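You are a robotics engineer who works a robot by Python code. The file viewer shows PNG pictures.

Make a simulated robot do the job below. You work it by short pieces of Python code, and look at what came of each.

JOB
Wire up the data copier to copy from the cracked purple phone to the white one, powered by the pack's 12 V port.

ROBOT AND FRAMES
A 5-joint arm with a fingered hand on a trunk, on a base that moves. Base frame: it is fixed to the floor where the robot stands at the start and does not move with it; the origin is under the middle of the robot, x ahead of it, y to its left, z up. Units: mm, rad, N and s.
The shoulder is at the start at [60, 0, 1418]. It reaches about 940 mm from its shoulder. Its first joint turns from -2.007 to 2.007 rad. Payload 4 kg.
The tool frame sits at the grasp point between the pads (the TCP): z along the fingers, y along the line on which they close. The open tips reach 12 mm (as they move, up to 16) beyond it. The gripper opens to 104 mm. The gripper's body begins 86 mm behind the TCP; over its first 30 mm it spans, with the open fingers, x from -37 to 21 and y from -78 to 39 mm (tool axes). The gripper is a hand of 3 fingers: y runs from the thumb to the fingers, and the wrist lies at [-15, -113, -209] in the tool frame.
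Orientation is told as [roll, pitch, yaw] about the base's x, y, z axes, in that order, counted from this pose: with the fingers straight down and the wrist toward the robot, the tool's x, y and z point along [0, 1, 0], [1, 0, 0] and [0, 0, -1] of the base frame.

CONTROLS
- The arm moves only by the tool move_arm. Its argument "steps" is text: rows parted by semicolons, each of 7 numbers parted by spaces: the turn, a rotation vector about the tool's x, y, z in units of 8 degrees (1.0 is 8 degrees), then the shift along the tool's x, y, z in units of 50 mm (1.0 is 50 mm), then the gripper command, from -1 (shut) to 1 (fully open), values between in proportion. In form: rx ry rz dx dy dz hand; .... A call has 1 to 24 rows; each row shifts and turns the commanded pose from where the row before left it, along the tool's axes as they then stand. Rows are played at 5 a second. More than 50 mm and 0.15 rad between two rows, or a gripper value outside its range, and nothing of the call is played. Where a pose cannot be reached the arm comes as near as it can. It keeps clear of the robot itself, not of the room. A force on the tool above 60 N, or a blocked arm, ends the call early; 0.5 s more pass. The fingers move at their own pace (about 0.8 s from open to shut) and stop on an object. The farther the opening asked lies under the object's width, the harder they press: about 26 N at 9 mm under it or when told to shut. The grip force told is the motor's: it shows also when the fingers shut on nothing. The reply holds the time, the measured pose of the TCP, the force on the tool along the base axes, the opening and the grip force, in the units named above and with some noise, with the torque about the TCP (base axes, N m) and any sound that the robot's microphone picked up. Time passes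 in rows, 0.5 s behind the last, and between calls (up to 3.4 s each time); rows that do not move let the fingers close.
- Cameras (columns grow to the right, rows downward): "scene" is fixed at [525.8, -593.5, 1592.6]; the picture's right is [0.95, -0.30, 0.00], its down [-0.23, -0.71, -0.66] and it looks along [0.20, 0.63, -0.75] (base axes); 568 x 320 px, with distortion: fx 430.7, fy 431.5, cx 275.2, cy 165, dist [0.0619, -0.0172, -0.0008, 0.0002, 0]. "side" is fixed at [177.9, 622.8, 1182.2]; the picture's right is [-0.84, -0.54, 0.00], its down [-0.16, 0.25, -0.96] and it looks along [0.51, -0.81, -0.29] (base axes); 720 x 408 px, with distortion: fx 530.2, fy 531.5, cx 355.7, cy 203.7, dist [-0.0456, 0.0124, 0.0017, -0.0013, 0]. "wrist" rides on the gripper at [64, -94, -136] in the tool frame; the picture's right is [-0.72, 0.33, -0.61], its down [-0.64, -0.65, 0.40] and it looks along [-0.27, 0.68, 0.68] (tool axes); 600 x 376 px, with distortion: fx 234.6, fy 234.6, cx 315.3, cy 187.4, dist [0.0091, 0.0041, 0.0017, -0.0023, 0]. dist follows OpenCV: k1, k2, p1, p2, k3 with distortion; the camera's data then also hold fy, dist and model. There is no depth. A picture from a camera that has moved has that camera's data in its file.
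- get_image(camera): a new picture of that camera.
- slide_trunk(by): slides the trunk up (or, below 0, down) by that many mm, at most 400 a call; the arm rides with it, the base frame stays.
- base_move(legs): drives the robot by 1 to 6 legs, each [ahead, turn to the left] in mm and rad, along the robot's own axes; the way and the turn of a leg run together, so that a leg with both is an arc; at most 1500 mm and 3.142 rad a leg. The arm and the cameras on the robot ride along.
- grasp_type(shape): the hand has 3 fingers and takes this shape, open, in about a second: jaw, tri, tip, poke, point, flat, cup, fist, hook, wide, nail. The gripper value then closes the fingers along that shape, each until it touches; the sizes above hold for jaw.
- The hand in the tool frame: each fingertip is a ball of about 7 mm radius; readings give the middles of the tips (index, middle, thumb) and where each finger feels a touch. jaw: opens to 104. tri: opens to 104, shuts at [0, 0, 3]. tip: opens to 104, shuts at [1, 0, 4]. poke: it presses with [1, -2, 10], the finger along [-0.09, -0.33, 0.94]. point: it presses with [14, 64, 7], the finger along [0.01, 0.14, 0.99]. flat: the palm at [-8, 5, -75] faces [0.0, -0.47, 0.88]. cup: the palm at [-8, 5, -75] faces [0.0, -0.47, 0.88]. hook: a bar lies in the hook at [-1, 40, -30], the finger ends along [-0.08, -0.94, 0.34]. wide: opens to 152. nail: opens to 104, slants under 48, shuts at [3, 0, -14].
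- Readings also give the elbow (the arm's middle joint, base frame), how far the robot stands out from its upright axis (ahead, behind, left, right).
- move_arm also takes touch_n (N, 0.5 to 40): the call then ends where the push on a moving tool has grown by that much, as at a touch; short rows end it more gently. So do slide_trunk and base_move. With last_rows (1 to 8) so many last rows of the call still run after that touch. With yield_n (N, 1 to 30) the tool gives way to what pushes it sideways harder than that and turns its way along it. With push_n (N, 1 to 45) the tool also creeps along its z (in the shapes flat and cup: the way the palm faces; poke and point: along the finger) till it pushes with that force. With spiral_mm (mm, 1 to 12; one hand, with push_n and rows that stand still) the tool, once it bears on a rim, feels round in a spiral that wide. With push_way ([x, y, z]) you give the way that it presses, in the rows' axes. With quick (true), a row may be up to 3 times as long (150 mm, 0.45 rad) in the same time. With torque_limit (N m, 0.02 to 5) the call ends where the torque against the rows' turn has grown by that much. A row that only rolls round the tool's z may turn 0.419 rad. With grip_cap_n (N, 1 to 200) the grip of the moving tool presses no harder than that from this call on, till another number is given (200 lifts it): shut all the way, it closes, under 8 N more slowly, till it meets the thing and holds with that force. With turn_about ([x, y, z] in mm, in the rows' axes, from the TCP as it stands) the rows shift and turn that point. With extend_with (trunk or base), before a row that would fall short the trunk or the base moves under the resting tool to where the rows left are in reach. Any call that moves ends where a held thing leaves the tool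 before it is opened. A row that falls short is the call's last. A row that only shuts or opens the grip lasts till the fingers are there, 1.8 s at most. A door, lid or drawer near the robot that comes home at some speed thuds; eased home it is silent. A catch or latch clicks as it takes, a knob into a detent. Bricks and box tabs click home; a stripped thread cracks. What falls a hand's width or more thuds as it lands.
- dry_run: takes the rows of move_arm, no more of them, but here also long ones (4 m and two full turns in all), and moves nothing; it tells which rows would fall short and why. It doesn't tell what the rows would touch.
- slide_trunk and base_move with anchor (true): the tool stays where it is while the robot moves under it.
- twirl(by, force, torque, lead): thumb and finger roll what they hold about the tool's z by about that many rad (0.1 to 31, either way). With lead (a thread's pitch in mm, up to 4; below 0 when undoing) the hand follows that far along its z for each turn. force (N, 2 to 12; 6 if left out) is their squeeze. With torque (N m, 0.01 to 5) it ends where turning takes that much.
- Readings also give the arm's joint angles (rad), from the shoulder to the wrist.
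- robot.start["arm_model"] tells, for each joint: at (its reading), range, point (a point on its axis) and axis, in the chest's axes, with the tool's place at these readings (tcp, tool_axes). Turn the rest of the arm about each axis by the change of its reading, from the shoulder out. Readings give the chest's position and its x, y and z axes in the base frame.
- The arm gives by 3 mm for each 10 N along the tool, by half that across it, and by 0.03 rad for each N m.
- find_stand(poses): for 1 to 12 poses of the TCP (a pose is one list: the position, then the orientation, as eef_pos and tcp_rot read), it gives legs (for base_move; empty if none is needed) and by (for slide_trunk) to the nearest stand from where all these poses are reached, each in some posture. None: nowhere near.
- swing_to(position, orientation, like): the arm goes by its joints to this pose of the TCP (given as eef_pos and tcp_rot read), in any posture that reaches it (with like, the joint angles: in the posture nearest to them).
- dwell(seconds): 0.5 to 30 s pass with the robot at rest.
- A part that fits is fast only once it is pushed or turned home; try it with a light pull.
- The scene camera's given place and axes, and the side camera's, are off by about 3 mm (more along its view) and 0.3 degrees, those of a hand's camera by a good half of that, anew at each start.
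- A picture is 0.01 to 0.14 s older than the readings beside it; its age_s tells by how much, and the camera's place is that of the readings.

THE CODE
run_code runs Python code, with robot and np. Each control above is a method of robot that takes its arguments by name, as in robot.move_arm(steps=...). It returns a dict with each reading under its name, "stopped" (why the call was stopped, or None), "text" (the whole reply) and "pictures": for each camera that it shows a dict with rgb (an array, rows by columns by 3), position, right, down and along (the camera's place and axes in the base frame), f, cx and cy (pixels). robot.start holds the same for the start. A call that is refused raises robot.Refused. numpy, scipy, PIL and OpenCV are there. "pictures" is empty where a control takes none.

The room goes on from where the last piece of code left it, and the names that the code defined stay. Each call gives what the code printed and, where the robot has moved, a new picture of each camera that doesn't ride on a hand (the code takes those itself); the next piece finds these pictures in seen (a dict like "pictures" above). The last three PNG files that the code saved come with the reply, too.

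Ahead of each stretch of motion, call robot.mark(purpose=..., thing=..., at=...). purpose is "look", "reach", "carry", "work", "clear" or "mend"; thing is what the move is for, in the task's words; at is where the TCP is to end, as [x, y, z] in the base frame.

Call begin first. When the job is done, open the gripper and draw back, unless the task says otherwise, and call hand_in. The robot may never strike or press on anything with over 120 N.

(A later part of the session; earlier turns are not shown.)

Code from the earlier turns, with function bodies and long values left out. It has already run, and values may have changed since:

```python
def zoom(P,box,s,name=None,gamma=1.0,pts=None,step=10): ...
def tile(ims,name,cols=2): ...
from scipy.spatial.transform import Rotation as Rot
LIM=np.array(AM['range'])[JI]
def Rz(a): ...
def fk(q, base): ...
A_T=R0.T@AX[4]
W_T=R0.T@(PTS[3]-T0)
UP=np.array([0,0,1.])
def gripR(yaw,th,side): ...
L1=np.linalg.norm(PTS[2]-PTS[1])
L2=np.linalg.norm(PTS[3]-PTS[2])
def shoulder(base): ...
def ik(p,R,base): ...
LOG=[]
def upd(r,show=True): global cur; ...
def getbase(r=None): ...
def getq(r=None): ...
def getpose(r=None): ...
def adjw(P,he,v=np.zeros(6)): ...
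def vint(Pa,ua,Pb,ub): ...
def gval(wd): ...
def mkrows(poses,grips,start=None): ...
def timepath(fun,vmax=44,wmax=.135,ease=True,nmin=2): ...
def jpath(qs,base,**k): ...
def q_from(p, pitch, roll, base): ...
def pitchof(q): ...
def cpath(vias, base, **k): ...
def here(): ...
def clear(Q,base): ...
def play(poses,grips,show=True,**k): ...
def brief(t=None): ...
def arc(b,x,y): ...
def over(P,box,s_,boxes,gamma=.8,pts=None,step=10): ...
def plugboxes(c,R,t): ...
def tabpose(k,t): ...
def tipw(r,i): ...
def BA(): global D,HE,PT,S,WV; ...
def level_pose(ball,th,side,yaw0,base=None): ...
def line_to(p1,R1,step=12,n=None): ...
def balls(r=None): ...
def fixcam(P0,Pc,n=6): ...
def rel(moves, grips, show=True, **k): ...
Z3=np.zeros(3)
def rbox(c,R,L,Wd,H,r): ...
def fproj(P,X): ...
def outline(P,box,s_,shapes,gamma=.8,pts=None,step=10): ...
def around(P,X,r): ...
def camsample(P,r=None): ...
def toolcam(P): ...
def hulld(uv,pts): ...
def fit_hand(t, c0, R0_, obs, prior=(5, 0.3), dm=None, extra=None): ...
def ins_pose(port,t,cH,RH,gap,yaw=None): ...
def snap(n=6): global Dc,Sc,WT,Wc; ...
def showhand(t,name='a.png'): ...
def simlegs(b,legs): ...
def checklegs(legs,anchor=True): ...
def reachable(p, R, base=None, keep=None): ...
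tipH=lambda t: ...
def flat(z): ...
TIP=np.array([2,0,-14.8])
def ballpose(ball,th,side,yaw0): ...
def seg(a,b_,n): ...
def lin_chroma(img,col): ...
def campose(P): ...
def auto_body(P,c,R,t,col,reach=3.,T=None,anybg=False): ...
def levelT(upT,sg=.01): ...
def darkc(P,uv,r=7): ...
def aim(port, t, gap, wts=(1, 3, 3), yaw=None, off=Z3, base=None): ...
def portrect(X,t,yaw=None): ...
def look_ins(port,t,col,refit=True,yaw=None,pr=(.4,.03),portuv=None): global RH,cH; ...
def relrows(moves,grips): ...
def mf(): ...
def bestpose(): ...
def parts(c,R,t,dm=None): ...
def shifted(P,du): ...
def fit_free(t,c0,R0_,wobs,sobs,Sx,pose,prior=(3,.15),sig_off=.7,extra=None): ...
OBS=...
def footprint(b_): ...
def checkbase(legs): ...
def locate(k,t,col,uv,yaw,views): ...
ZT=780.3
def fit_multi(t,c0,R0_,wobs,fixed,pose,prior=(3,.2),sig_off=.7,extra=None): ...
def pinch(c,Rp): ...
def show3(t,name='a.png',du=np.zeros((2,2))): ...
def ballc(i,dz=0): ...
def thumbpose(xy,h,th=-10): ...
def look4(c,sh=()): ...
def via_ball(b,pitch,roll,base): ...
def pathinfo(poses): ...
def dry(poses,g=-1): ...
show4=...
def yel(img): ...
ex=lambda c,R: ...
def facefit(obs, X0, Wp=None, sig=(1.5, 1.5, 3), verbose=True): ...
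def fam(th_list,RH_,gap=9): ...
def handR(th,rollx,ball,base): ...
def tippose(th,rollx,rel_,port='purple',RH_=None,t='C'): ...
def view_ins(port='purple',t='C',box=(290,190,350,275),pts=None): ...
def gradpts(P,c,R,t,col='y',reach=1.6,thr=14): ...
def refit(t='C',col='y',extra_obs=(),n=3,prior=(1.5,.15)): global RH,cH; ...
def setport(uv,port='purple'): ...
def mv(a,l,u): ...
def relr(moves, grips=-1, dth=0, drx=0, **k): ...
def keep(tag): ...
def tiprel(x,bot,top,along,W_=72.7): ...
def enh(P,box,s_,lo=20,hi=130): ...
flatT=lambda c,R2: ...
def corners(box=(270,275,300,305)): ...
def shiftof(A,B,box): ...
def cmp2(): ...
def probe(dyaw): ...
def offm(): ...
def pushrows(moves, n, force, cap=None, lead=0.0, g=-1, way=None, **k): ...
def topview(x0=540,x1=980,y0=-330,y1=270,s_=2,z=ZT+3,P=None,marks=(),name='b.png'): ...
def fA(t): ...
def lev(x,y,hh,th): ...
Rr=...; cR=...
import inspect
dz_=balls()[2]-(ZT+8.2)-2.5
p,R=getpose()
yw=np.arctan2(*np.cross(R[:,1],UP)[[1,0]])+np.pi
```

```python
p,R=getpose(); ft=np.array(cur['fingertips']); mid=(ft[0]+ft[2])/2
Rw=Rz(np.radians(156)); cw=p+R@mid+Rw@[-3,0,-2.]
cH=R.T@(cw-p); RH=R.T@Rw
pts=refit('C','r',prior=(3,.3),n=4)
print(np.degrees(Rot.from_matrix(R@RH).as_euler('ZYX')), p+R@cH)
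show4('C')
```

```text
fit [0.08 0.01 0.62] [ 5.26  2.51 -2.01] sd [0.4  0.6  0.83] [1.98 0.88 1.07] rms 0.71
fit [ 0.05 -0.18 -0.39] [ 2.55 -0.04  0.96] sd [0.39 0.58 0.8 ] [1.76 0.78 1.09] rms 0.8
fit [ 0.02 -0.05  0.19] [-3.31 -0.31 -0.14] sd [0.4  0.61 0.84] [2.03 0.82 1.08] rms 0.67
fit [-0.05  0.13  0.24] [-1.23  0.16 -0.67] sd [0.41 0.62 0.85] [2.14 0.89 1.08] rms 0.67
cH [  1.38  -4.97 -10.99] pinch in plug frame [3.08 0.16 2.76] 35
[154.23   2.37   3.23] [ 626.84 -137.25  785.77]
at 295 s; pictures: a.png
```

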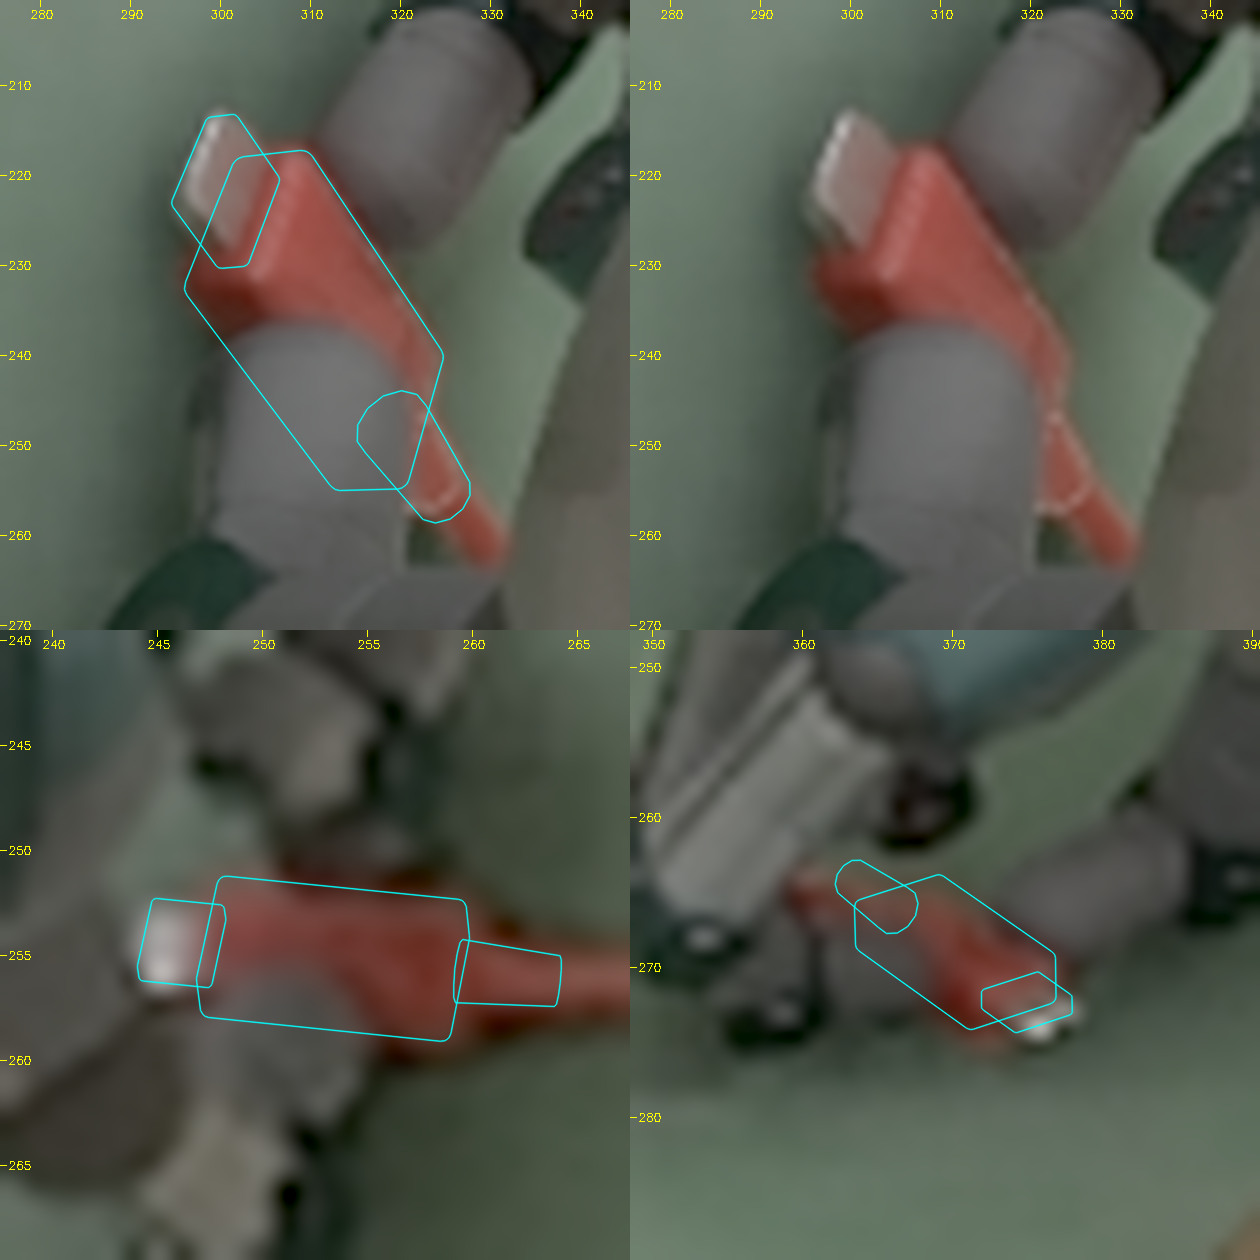

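```python
base=getbase(); h0=here(); print(h0)
def levs(x,y,hh,th,side,base=None):
    base=base or getbase(); v=np.array([x,y])-shoulder(base)[:2]; az=np.arctan2(v[1],v[0])
    R=gripR(az-side*np.arctan2(.753,np.sin(np.radians(th))),np.radians(th),side)
    p,R,_=reachable(np.array([x,y,ZT+hh],float)-R@TIP,R,base,keep=TIP); q,_=ik(p,R,base); return (p,pitchof(q),q[4])
def handyaw(R,side=-1):
    d_=np.cross(side*R[:,1],UP); return np.degrees(np.arctan2(d_[1],d_[0]))
for th in(0,20,35,50): 
    v=levs(665,-90,20,th,-1); q=q_from(*v,base); print(th,v,q,handyaw(fk(q,base)[1]))
b0=getpose()[0]+getpose()[1]@TIP
for pitch,roll in[(-1.0,0),(-1.2,.6),(-1.45,1.2),(-1.45,1.6),(-1.45,1.9)]:
    v=via_ball([665,-95,ZT+55],pitch,roll,base); q=q_from(*v,base); print(pitch,roll,q); pathinfo([fk(q,base)[:2]])
```

```text
(array([ 634.5, -135.6,  776.5]), np.float64(-0.7990010976675305), np.float64(-0.678790318380952))
0 (array([666.05, -91.7 , 785.5 ]), np.float64(-0.9250623035276649), np.float64(3.594993673863744e-05)) [-1.51  0.79  2.29 -0.59  0.  ] 121.74981604584904
20 (array([664.67, -86.83, 785.71]), np.float64(-0.8487920301306869), np.float64(0.5439759403977468)) [-1.48  0.84  2.34 -0.76  0.54] 95.87089753375048
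35 (array([665.88, -83.21, 787.03]), np.float64(-0.7131305693355515), np.float64(0.8608503292605679)) [-1.47  0.94  2.37 -1.03  0.86] 82.62939681562374
50 (array([667.7 , -80.32, 789.25]), np.float64(-0.539076606314779), np.float64(1.103173061372737)) [-1.47  1.08  2.37 -1.34  1.1 ] 74.42153853664607
-1.0 0 [-1.5   0.66  2.3  -0.39  0.  ]
[665. -95. 835.] [121. -24.   7.] low 43 cam 183
-1.2 0.6 [-1.47  0.66  2.22 -0.11  0.6 ]
[665. -95. 835.] [ 80. -34.  25.] low 32 cam 210
-1.45 1.2 [-1.47  0.68  2.1   0.24  1.2 ]
[665. -95. 835.] [ 38. -27.  41.] low 21 cam 214
-1.45 1.6 [-1.48  0.67  2.14  0.21  1.6 ]
[665. -95. 835.] [ 14. -26.  44.] low 19 cam 215
-1.45 1.9 [-1.49  0.66  2.16  0.2   1.9 ]
[665. -95. 835.] [ -3. -25.  46.] low 18 cam 214
at 295 s; pictures: none, as the robot has not moved
```

```python
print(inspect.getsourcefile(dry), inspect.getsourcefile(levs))
for r_ in LOG[-22:]:
    p,R=getpose(r_); print(r_['time'],(p+R@TIP).round(1),'q',np.round(getq(r_),2),'open',r_['opening'],'grip',r_['grip_force'],'F',r_['contact_force'],r_['stopped'])
```

```text
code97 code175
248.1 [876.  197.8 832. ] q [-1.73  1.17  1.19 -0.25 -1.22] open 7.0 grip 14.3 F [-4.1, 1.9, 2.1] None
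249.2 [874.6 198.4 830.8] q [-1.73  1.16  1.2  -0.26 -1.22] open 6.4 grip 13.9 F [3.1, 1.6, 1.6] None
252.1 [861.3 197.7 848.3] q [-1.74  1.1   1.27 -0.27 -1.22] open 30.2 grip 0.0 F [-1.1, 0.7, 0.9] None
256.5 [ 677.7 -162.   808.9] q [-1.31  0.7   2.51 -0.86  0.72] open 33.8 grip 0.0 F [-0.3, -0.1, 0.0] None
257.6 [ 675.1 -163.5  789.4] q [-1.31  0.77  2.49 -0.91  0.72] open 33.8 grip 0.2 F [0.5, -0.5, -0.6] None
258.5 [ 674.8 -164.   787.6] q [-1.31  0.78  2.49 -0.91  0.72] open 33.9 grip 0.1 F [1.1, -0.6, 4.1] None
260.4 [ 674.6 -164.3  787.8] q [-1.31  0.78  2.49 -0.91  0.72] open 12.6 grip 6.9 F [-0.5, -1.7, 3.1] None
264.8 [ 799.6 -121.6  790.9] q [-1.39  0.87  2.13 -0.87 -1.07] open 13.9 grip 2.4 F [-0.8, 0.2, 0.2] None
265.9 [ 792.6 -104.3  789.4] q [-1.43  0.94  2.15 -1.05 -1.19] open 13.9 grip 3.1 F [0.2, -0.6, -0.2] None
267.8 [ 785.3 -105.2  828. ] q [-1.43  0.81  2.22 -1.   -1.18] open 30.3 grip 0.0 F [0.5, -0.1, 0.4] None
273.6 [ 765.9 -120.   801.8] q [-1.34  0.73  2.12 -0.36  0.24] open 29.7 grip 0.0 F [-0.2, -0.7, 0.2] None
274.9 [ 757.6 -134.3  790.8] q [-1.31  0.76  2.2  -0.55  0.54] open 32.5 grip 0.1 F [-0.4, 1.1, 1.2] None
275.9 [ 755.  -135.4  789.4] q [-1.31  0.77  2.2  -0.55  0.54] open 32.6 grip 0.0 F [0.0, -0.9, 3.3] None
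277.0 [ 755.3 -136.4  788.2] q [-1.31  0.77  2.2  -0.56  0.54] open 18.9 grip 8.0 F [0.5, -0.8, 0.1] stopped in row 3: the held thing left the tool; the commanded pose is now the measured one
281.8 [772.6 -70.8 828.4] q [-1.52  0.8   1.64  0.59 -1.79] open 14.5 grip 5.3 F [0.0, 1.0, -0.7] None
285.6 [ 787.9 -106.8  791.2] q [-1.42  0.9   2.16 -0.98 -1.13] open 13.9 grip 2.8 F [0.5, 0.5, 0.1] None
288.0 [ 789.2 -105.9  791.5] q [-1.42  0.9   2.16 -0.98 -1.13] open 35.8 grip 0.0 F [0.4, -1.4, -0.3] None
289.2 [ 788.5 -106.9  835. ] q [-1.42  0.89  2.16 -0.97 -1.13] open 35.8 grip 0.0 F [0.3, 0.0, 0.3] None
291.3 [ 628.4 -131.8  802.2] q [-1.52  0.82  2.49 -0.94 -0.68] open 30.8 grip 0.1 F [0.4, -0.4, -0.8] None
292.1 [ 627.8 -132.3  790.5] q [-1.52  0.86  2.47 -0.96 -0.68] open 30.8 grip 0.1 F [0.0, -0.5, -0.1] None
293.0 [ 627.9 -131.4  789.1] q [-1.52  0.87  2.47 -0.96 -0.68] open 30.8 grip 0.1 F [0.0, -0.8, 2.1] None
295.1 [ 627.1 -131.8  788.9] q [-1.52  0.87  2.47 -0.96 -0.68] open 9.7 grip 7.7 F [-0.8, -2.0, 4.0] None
at 295 s; pictures: none, as the robot has not moved
```

```python
import linecache
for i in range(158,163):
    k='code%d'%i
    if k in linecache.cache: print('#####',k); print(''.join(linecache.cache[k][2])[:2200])
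last=None
for r in LOG:
    b_=r.get('robot x, y, heading')
    if b_ is not None and (last is None or np.abs(np.array(b_)-last).max()>5 or abs(b_[2]-last[2])>.05): print(r['time'],b_,r['chest position'],r['eef_pos'],r['joint angles'],r['stopped']); last=np.array(b_)
```

```text
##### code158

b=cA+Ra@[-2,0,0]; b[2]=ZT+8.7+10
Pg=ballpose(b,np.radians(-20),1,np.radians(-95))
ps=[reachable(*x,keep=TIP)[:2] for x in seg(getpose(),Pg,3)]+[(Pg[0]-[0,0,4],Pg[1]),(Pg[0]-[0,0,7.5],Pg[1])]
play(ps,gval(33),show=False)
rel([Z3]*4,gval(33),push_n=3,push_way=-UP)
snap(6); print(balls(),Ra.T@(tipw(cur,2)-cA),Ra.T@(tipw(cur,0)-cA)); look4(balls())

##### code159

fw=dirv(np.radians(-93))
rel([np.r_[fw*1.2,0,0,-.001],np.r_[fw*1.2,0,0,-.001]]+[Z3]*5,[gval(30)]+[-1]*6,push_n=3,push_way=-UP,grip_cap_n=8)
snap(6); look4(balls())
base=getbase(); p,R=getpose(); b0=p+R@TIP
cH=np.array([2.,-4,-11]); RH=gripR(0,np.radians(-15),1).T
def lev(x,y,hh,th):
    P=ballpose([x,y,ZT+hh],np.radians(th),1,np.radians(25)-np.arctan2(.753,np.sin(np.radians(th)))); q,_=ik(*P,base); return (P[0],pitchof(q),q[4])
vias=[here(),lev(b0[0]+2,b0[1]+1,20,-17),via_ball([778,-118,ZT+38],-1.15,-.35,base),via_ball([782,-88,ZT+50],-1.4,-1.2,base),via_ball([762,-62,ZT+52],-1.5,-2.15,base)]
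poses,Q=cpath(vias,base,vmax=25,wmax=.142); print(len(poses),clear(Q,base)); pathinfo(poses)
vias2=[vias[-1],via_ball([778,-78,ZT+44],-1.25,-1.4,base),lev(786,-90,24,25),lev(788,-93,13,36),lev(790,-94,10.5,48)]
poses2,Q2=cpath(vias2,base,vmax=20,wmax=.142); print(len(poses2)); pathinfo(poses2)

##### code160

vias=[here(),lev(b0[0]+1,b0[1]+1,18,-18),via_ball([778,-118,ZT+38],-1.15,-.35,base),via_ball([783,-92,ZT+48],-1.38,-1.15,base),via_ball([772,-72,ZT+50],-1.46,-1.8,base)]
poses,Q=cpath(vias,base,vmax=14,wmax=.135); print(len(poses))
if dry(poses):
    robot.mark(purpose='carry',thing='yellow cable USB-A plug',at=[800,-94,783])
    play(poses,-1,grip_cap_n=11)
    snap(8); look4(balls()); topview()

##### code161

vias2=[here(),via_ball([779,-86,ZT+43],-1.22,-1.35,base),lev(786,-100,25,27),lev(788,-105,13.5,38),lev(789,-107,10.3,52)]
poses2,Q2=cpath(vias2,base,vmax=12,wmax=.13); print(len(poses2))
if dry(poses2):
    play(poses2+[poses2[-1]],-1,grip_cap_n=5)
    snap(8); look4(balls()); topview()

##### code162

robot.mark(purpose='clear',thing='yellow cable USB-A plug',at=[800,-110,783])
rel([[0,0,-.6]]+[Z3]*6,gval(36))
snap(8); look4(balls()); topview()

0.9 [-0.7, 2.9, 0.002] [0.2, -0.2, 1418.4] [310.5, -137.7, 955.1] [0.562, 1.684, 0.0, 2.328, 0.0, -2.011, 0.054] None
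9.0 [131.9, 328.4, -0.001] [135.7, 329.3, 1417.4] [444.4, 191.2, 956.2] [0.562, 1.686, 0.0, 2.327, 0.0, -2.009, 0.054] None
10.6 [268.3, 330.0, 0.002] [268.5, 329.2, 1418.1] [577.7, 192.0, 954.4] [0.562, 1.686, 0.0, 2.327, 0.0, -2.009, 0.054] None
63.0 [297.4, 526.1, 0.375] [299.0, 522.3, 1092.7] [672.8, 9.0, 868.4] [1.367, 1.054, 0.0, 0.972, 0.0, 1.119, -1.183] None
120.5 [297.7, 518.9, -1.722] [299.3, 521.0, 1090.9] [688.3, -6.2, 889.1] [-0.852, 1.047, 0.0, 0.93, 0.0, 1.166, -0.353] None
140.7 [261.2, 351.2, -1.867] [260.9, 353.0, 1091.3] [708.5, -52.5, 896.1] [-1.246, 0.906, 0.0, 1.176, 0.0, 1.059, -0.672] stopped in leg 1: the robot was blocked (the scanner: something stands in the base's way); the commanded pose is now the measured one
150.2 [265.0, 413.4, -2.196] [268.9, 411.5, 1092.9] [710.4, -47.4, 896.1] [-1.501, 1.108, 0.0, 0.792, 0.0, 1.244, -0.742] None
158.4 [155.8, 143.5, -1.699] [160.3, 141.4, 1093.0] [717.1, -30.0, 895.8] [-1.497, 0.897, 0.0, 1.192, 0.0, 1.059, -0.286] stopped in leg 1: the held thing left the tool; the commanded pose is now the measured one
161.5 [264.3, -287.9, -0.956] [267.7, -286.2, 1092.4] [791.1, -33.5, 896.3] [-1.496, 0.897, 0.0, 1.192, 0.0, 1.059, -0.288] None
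at 295 s; pictures: none, as the robot has not moved
```

```python
base=getbase(); p,R=getpose(); b0=p+R@TIP
vias=[here(),levs(b0[0]+2,b0[1]+1,19,-23,-1),via_ball([645,-122,ZT+38],-1.08,-.05,base),via_ball([662,-105,ZT+50],-1.35,.85,base),via_ball([680,-100,ZT+52],-1.45,1.7,base)]
poses,Q=cpath(vias,base,vmax=14,wmax=.135); print(len(poses),clear(Q,base)); pathinfo(poses)
if dry(poses):
    robot.mark(purpose='carry',thing='red cable USB-C plug',at=[668,-80,780])
    play(poses,-1,grip_cap_n=11)
    snap(8); look4(balls()); topview()
```

```text
20 (301, 'lim', array([0.44, 0.98, 0.09, 1.1 , 1.3 ]))
[ 629. -131.  798.] [152.   0.   3.] low 7 cam 103
[ 632. -129.  805.] [146.  -5.   4.] low 15 cam 122
[ 635. -127.  810.] [140. -10.   5.] low 19 cam 137
[ 639. -126.  813.] [134. -15.   7.] low 21 cam 150
[ 642. -124.  816.] [127. -19.  10.] low 22 cam 161
[ 645. -122.  818.] [120. -22.  12.] low 22 cam 171
[ 648. -120.  821.] [112. -25.  15.] low 23 cam 180
[ 651. -117.  823.] [104. -28.  19.] low 23 cam 188
[ 653. -114.  825.] [ 95. -29.  22.] low 23 cam 195
[ 655. -112.  827.] [ 87. -30.  26.] low 22 cam 200
[ 657. -109.  828.] [ 78. -31.  29.] low 22 cam 204
[ 660. -107.  829.] [ 69. -31.  33.] low 21 cam 207
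[ 662. -105.  830.] [ 60. -31.  35.] low 20 cam 209
[ 664. -104.  831.] [ 52. -30.  38.] low 20 cam 211
[ 667. -103.  831.] [ 43. -30.  40.] low 19 cam 212
[ 670. -102.  832.] [ 35. -29.  41.] low 18 cam 212
[ 673. -101.  832.] [ 26. -28.  43.] low 18 cam 212
[ 676. -101.  832.] [ 18. -27.  44.] low 17 cam 212
[ 679. -100.  832.] [ 10. -26.  45.] low 16 cam 212
[ 680. -100.  832.] [  7. -26.  45.] low 16 cam 212
dry ok
t 299.5 stop: None pos [677.2, -92.3, 819.1] F [0.2, -0.6, 0.2] T [0.0, 0.03, 0.03] open 5.9 grip 5.0 tips [[3.7, 5.8, -14.3], [-9.2, -2.8, -56.9], [4.2, -17.3, -14.0]] q [-1.46  0.69  2.1   0.23  1.7 ] chest [266.1, -286.4, 1135.1]
   touch : [[1.5, 0.7, -9.0], None, [-0.2, -12.0, -7.1]]
   joints allow a turn about the tool's z of : [0.0, -0.349]
   stops so far : 1
   err [ 1.05 -0.56 -1.37] [-0.14  0.3   0.22]
at 300 s; pictures: scene, side, a.png, b.png
```

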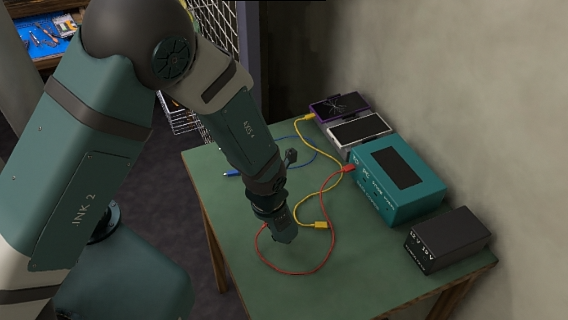

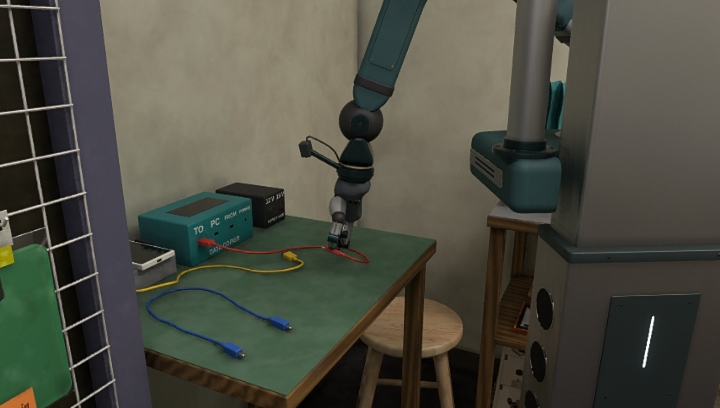

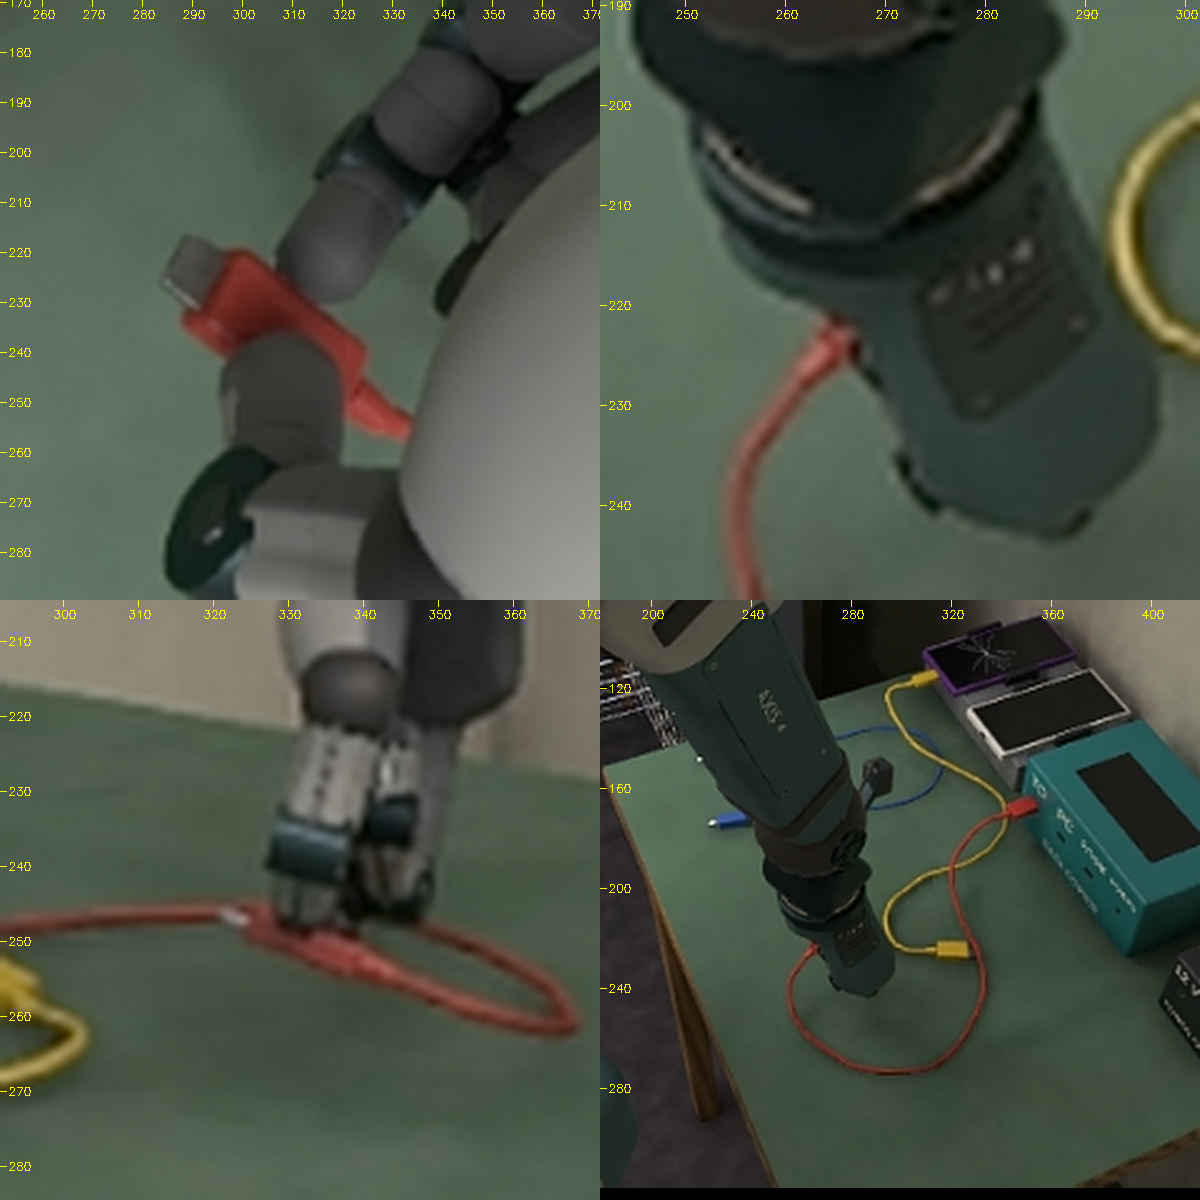

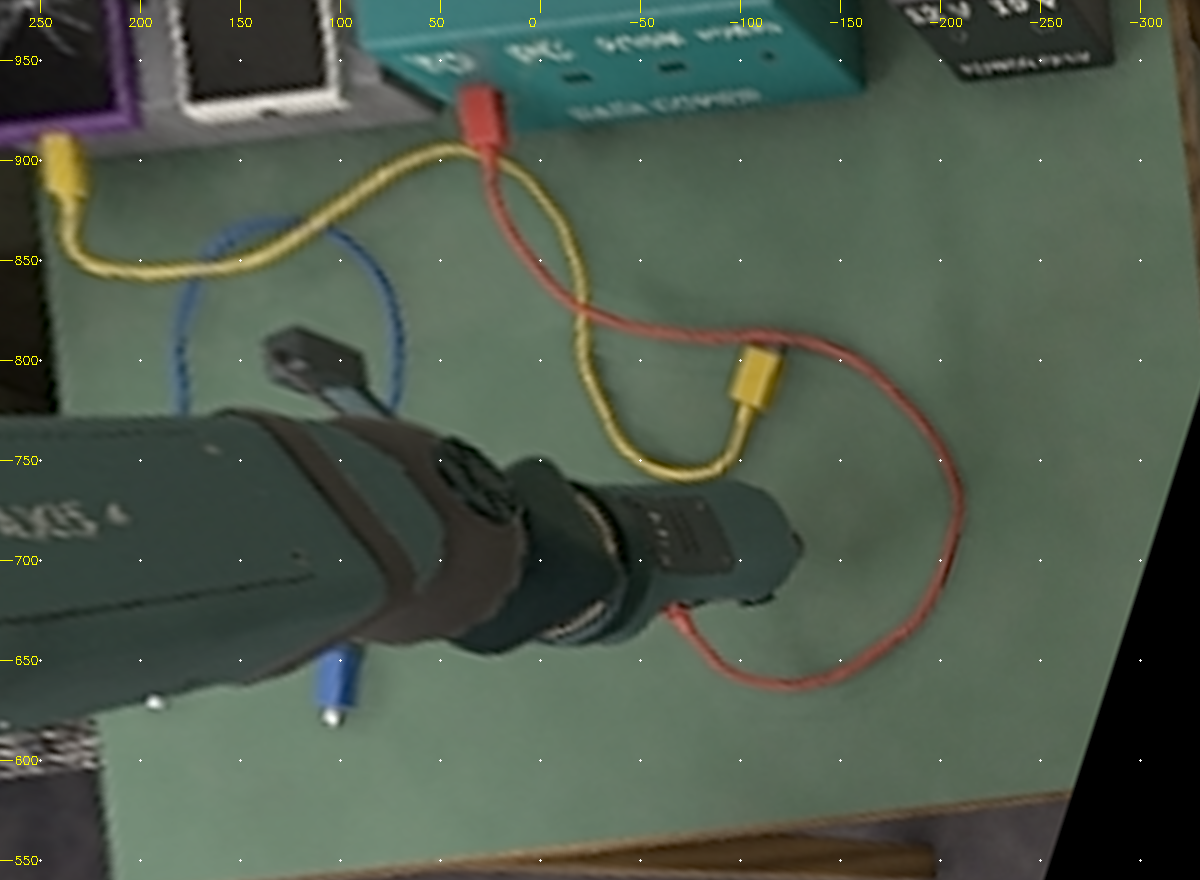

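```python
snap(12)
tile([zoom(Dc,(255,220,385,285),9,gamma=.7,step=10),zoom(Wc,(0,0,600,376),1.95,gamma=.8,step=50)],'a.png',1)
tile([zoom(Sc,(240,150,360,290),7,gamma=.7,step=10)],'b.png',1)
pts=refit('C','r',prior=(3,.4),n=4); p,R=getpose(); print(np.degrees(Rot.from_matrix(R@RH).as_euler('ZYX')), p+R@cH)
```

```text
fit [-0.86 -0.38  2.46] [-3.24  8.99 -0.11] sd [0.92 0.98 1.88] [11.7   1.93  3.81] rms 0.51
fit [-1.18  1.68  3.68] [-11.34   2.18   2.02] sd [0.61 1.   1.46] [4.56 1.58 1.17] rms 0.68
fit [-1.46  2.04  3.3 ] [-5.08  2.02  1.11] sd [0.49 0.79 1.09] [2.68 1.69 0.9 ] rms 1.04
fit [-1.    1.69  2.39] [-4.35  2.63  0.71] sd [0.53 0.82 1.14] [2.08 2.04 0.8 ] rms 0.96
cH [-3.12  0.06  0.84] pinch in plug frame [ 9.27 -0.29 14.91] 42
[ 20.21 -14.66  16.45] [674.22 -92.97 818.05]
at 300 s; pictures: a.png, b.png
```

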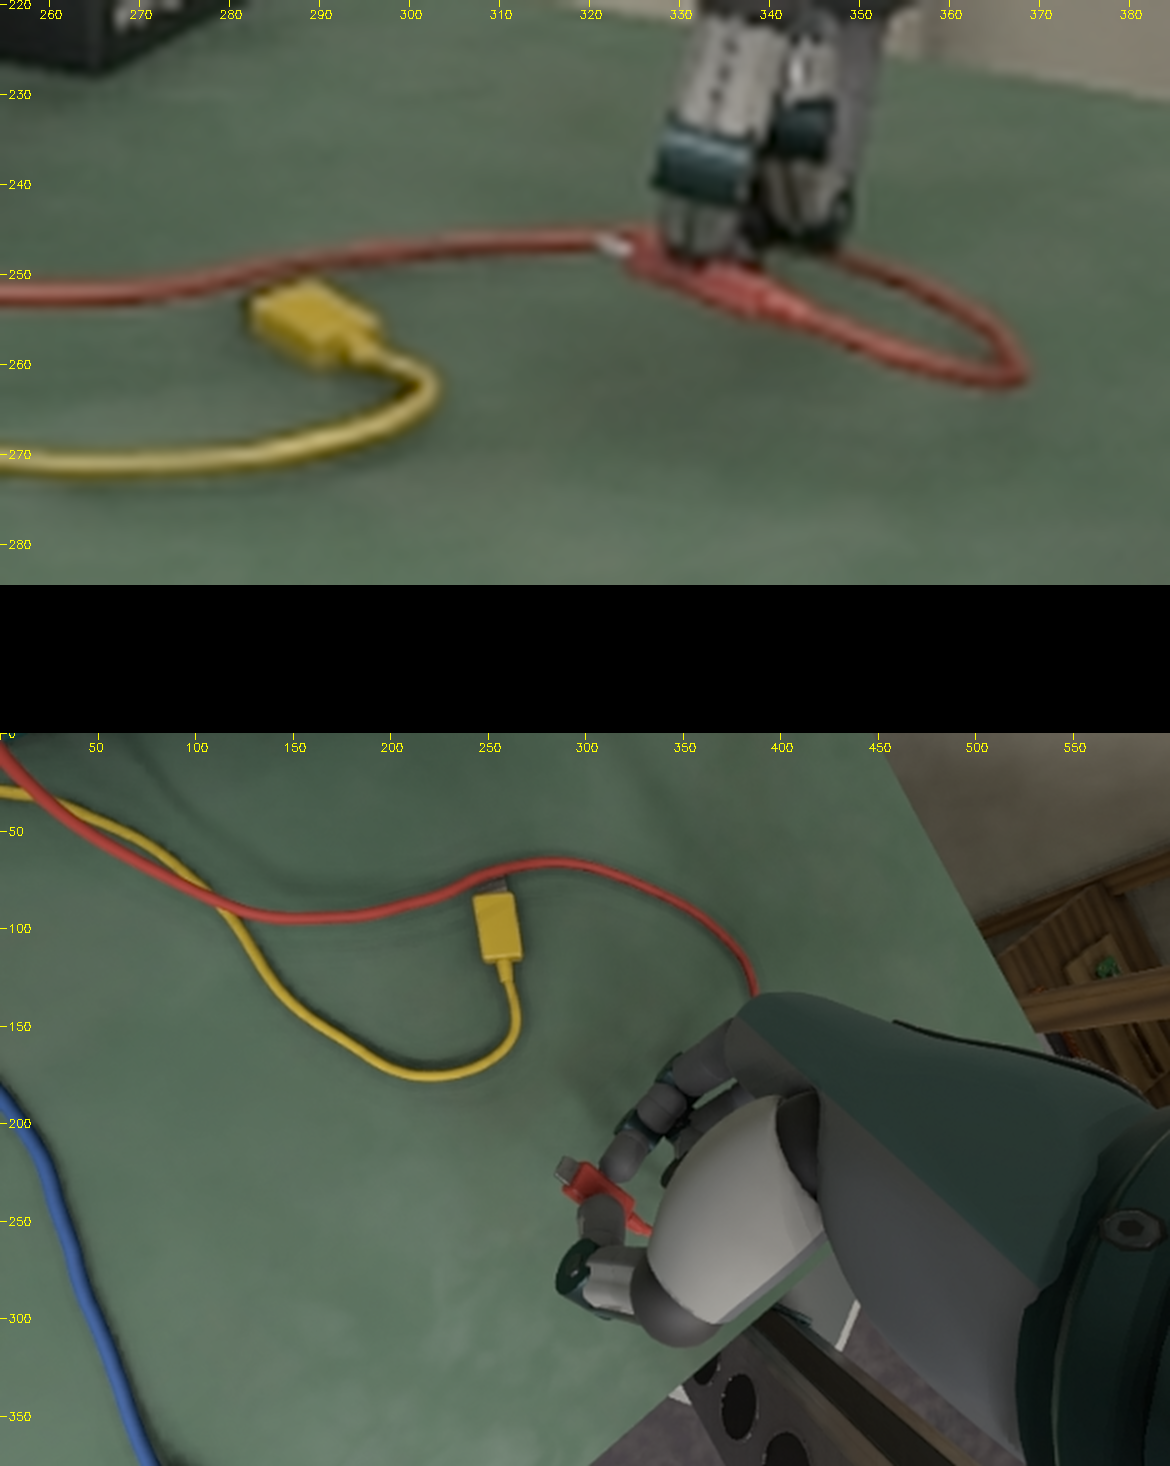

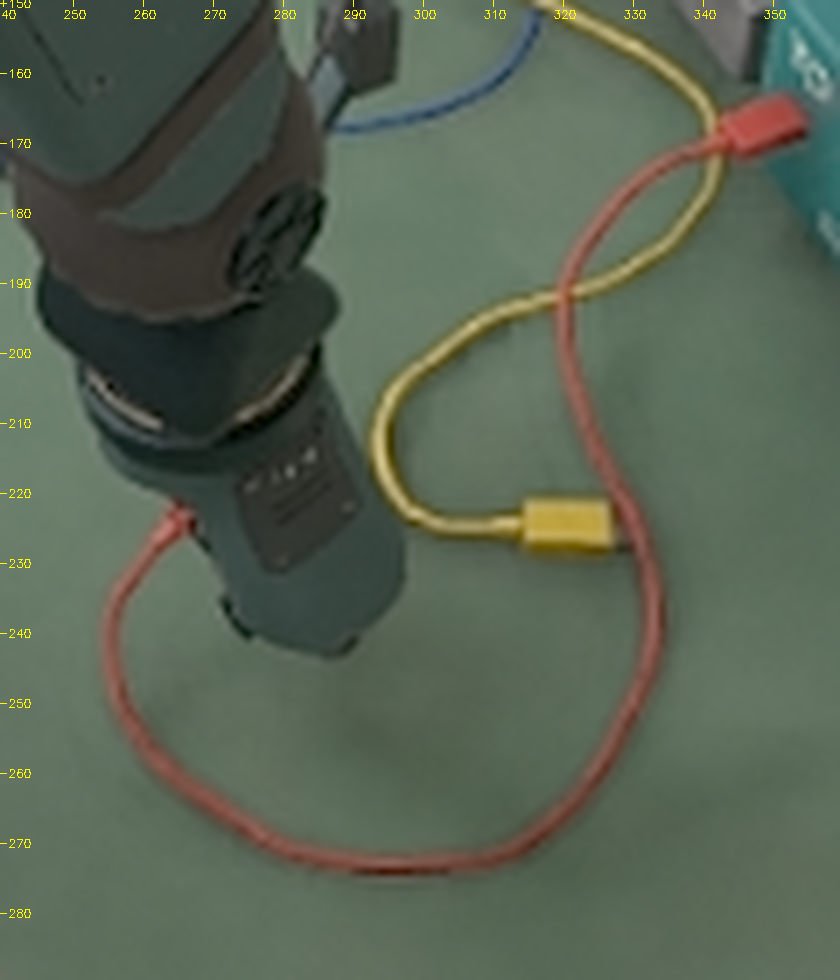

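```python
base=getbase()
cH=np.array([0,-3.,-5]); 
vias2=[here(),via_ball([688,-122,ZT+38],-1.15,1.35,base),levs(694,-142,26,36,-1),levs(696,-146,17,42,-1),levs(697,-144,12.5,46,-1)]
poses2,Q2=cpath(vias2,base,vmax=11,wmax=.115); print(len(poses2)); pathinfo(poses2)
if dry(poses2):
    play(poses2+[poses2[-1]],-1,grip_cap_n=5)
    snap(8); look4(balls()); topview()
```

```text
12
[ 682. -105.  828.] [ 23. -18.  16.] low 13 cam 210
[ 684. -111.  825.] [ 28. -22.  15.] low 10 cam 208
[ 686. -117.  821.] [ 33. -27.  13.] low 9 cam 206
[ 688. -122.  818.] [ 38. -31.  10.] low 8 cam 203
[ 689. -126.  816.] [ 45. -35.   6.] low 9 cam 199
[ 690. -129.  815.] [ 52. -38.   1.] low 11 cam 194
[ 691. -132.  814.] [ 60. -40.  -6.] low 14 cam 188
[ 692. -136.  812.] [ 68. -41. -13.] low 16 cam 180
[ 693. -139.  809.] [ 76. -42. -20.] low 18 cam 169
[ 695. -144.  803.] [ 79. -45. -26.] low 14 cam 155
[ 696. -146.  795.] [ 75. -51. -26.] low 6 cam 146
[ 697. -144.  793.] [ 75. -53. -27.] low 4 cam 141
dry ok
t 302.6 stop: None pos [699.9, -135.7, 783.1] F [-0.3, -0.2, 2.7] T [-0.01, -0.01, 0.0] open 2.2 grip 4.0 tips [[4.4, 2.5, -15.4], [-8.8, -3.1, -53.8], [1.8, -15.3, -14.6]] q [-1.33  1.06  2.36 -1.27  1.05] chest [265.8, -286.5, 1135.2]
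   touch : [[-0.7, 4.0, -7.9], None, [-0.5, -9.2, -7.6]]
   joints allow a turn about the tool's z of : [0.0, 0.0]
   stops so far : 1
   err [-0.57 -0.28  2.02] [ 0.28 -0.24 -0.12]
at 303 s; pictures: scene, side, a.png, b.png
```

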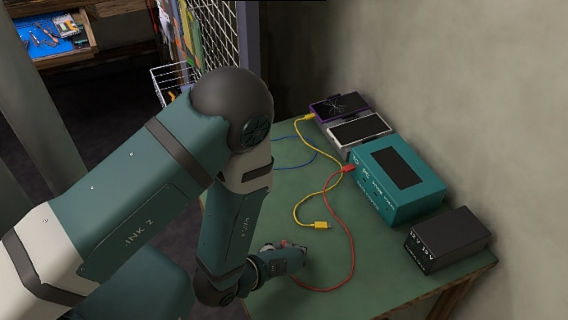

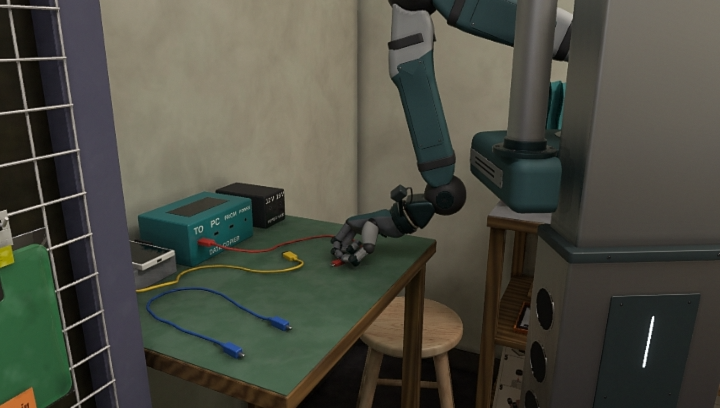

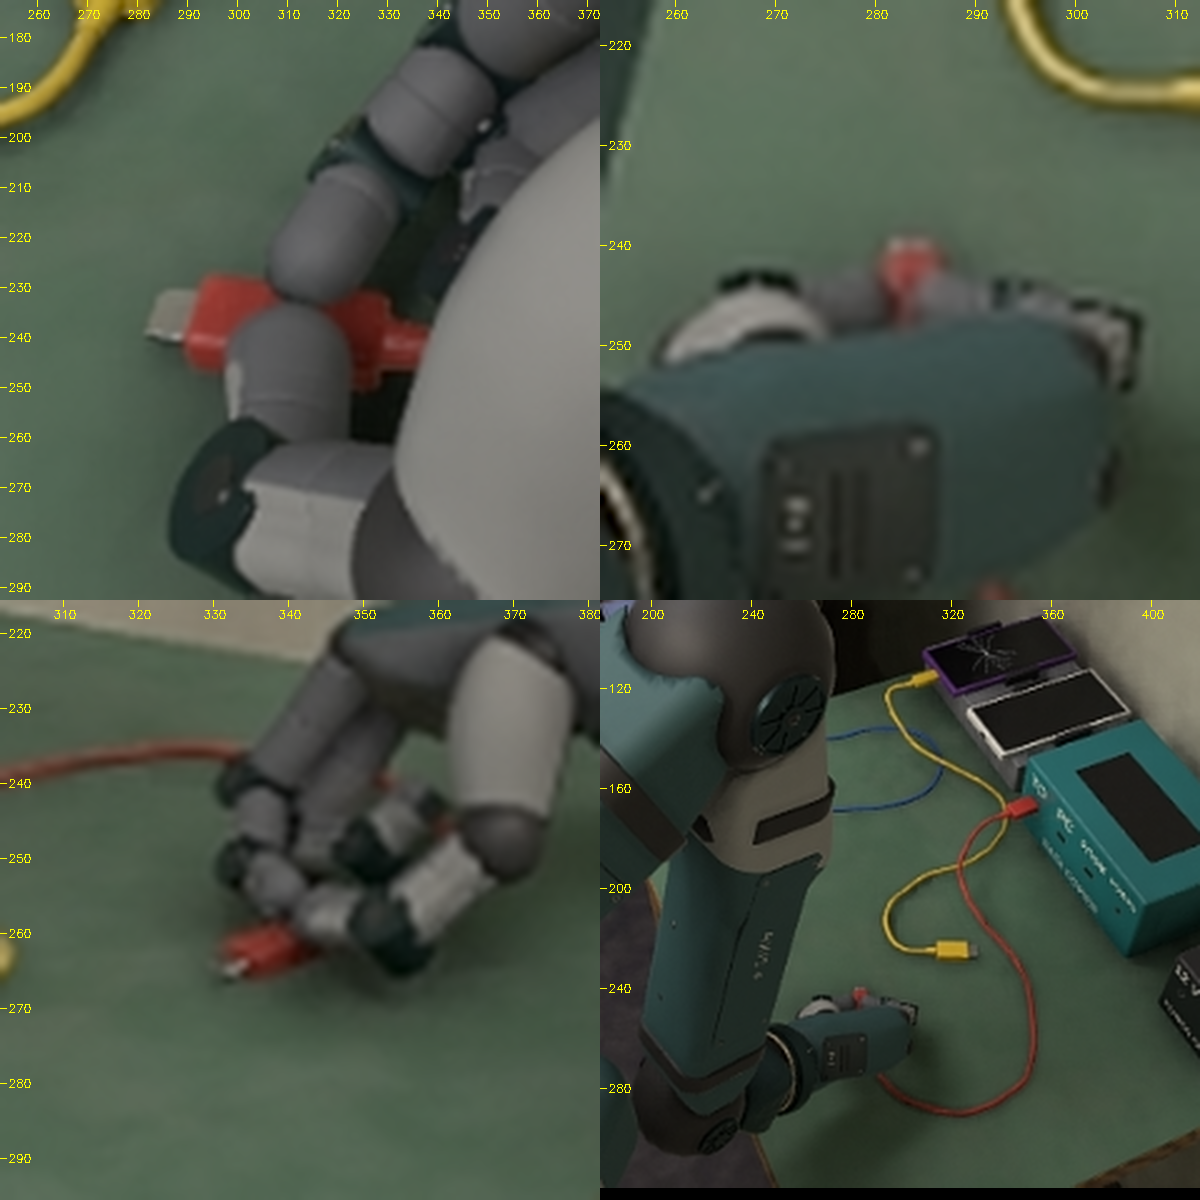

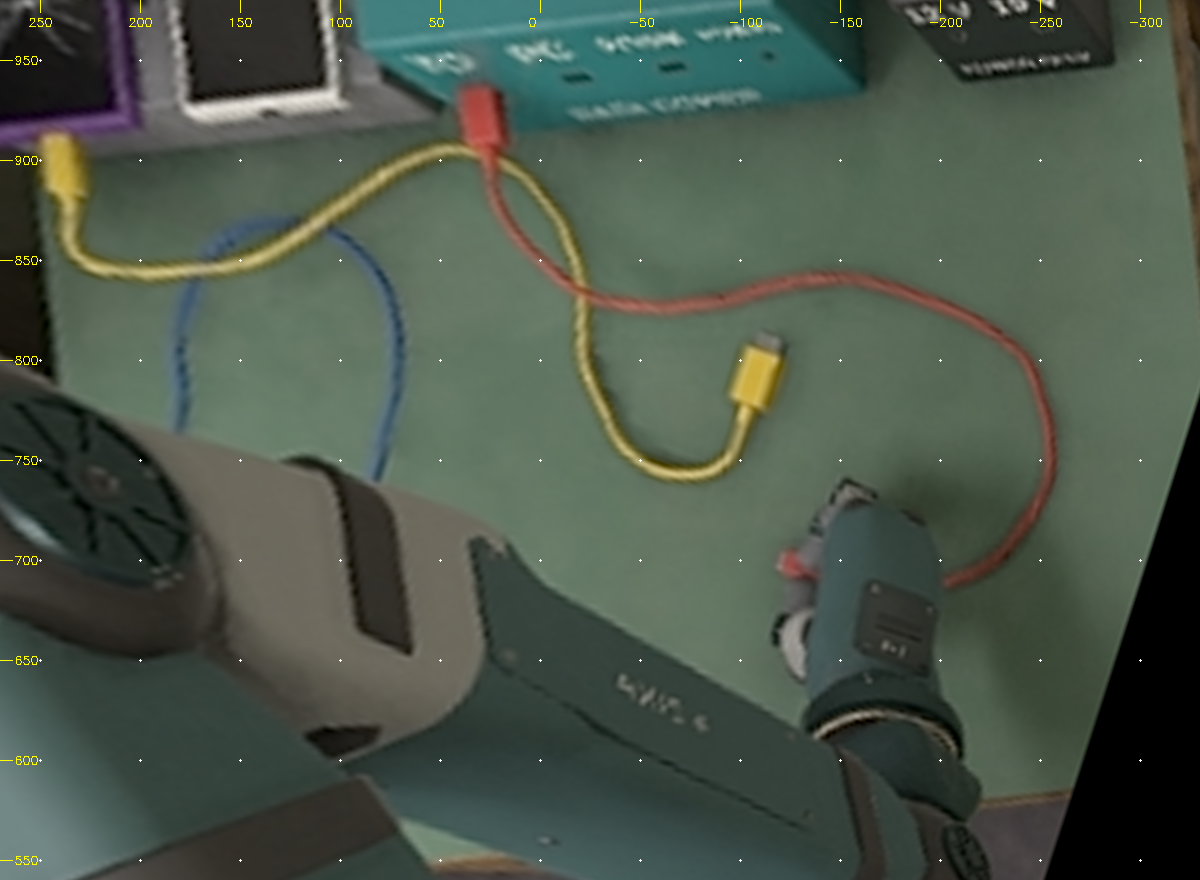

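```python
p,R=getpose()
robot.mark(purpose='clear',thing='red cable USB-C plug',at=(p+[0,0,40]).round().tolist())
rel([[0,0,1.5],[0,0,3],[0,0,6],[0,0,14],[0,0,14],Z3],[gval(8),gval(20),gval(32),gval(32),gval(32),gval(32)])
snap(8); look4(balls()-[0,0,40]); topview()
```

```text
t 303.8 stop: None pos [701.0, -134.2, 805.6] F [-0.3, 0.7, 0.4] T [-0.03, 0.0, -0.05] open 31.4 grip 0.0 tips [[1.6, 23.3, -12.7], [-8.4, -3.3, -46.9], [2.1, -23.6, -14.6]] q [-1.33  0.98  2.41 -1.24  1.05] chest [265.9, -286.6, 1135.1]
   out of reach, approached as far as the arm can : row 5 (row 5: the arm would meet the robot's body; short by 13.0 mm and 0.0 rad)
   joints allow a turn about the tool's z of : [0.0, 0.0]
   stops so far : 1
at 304 s; pictures: scene, side, a.png, b.png
```

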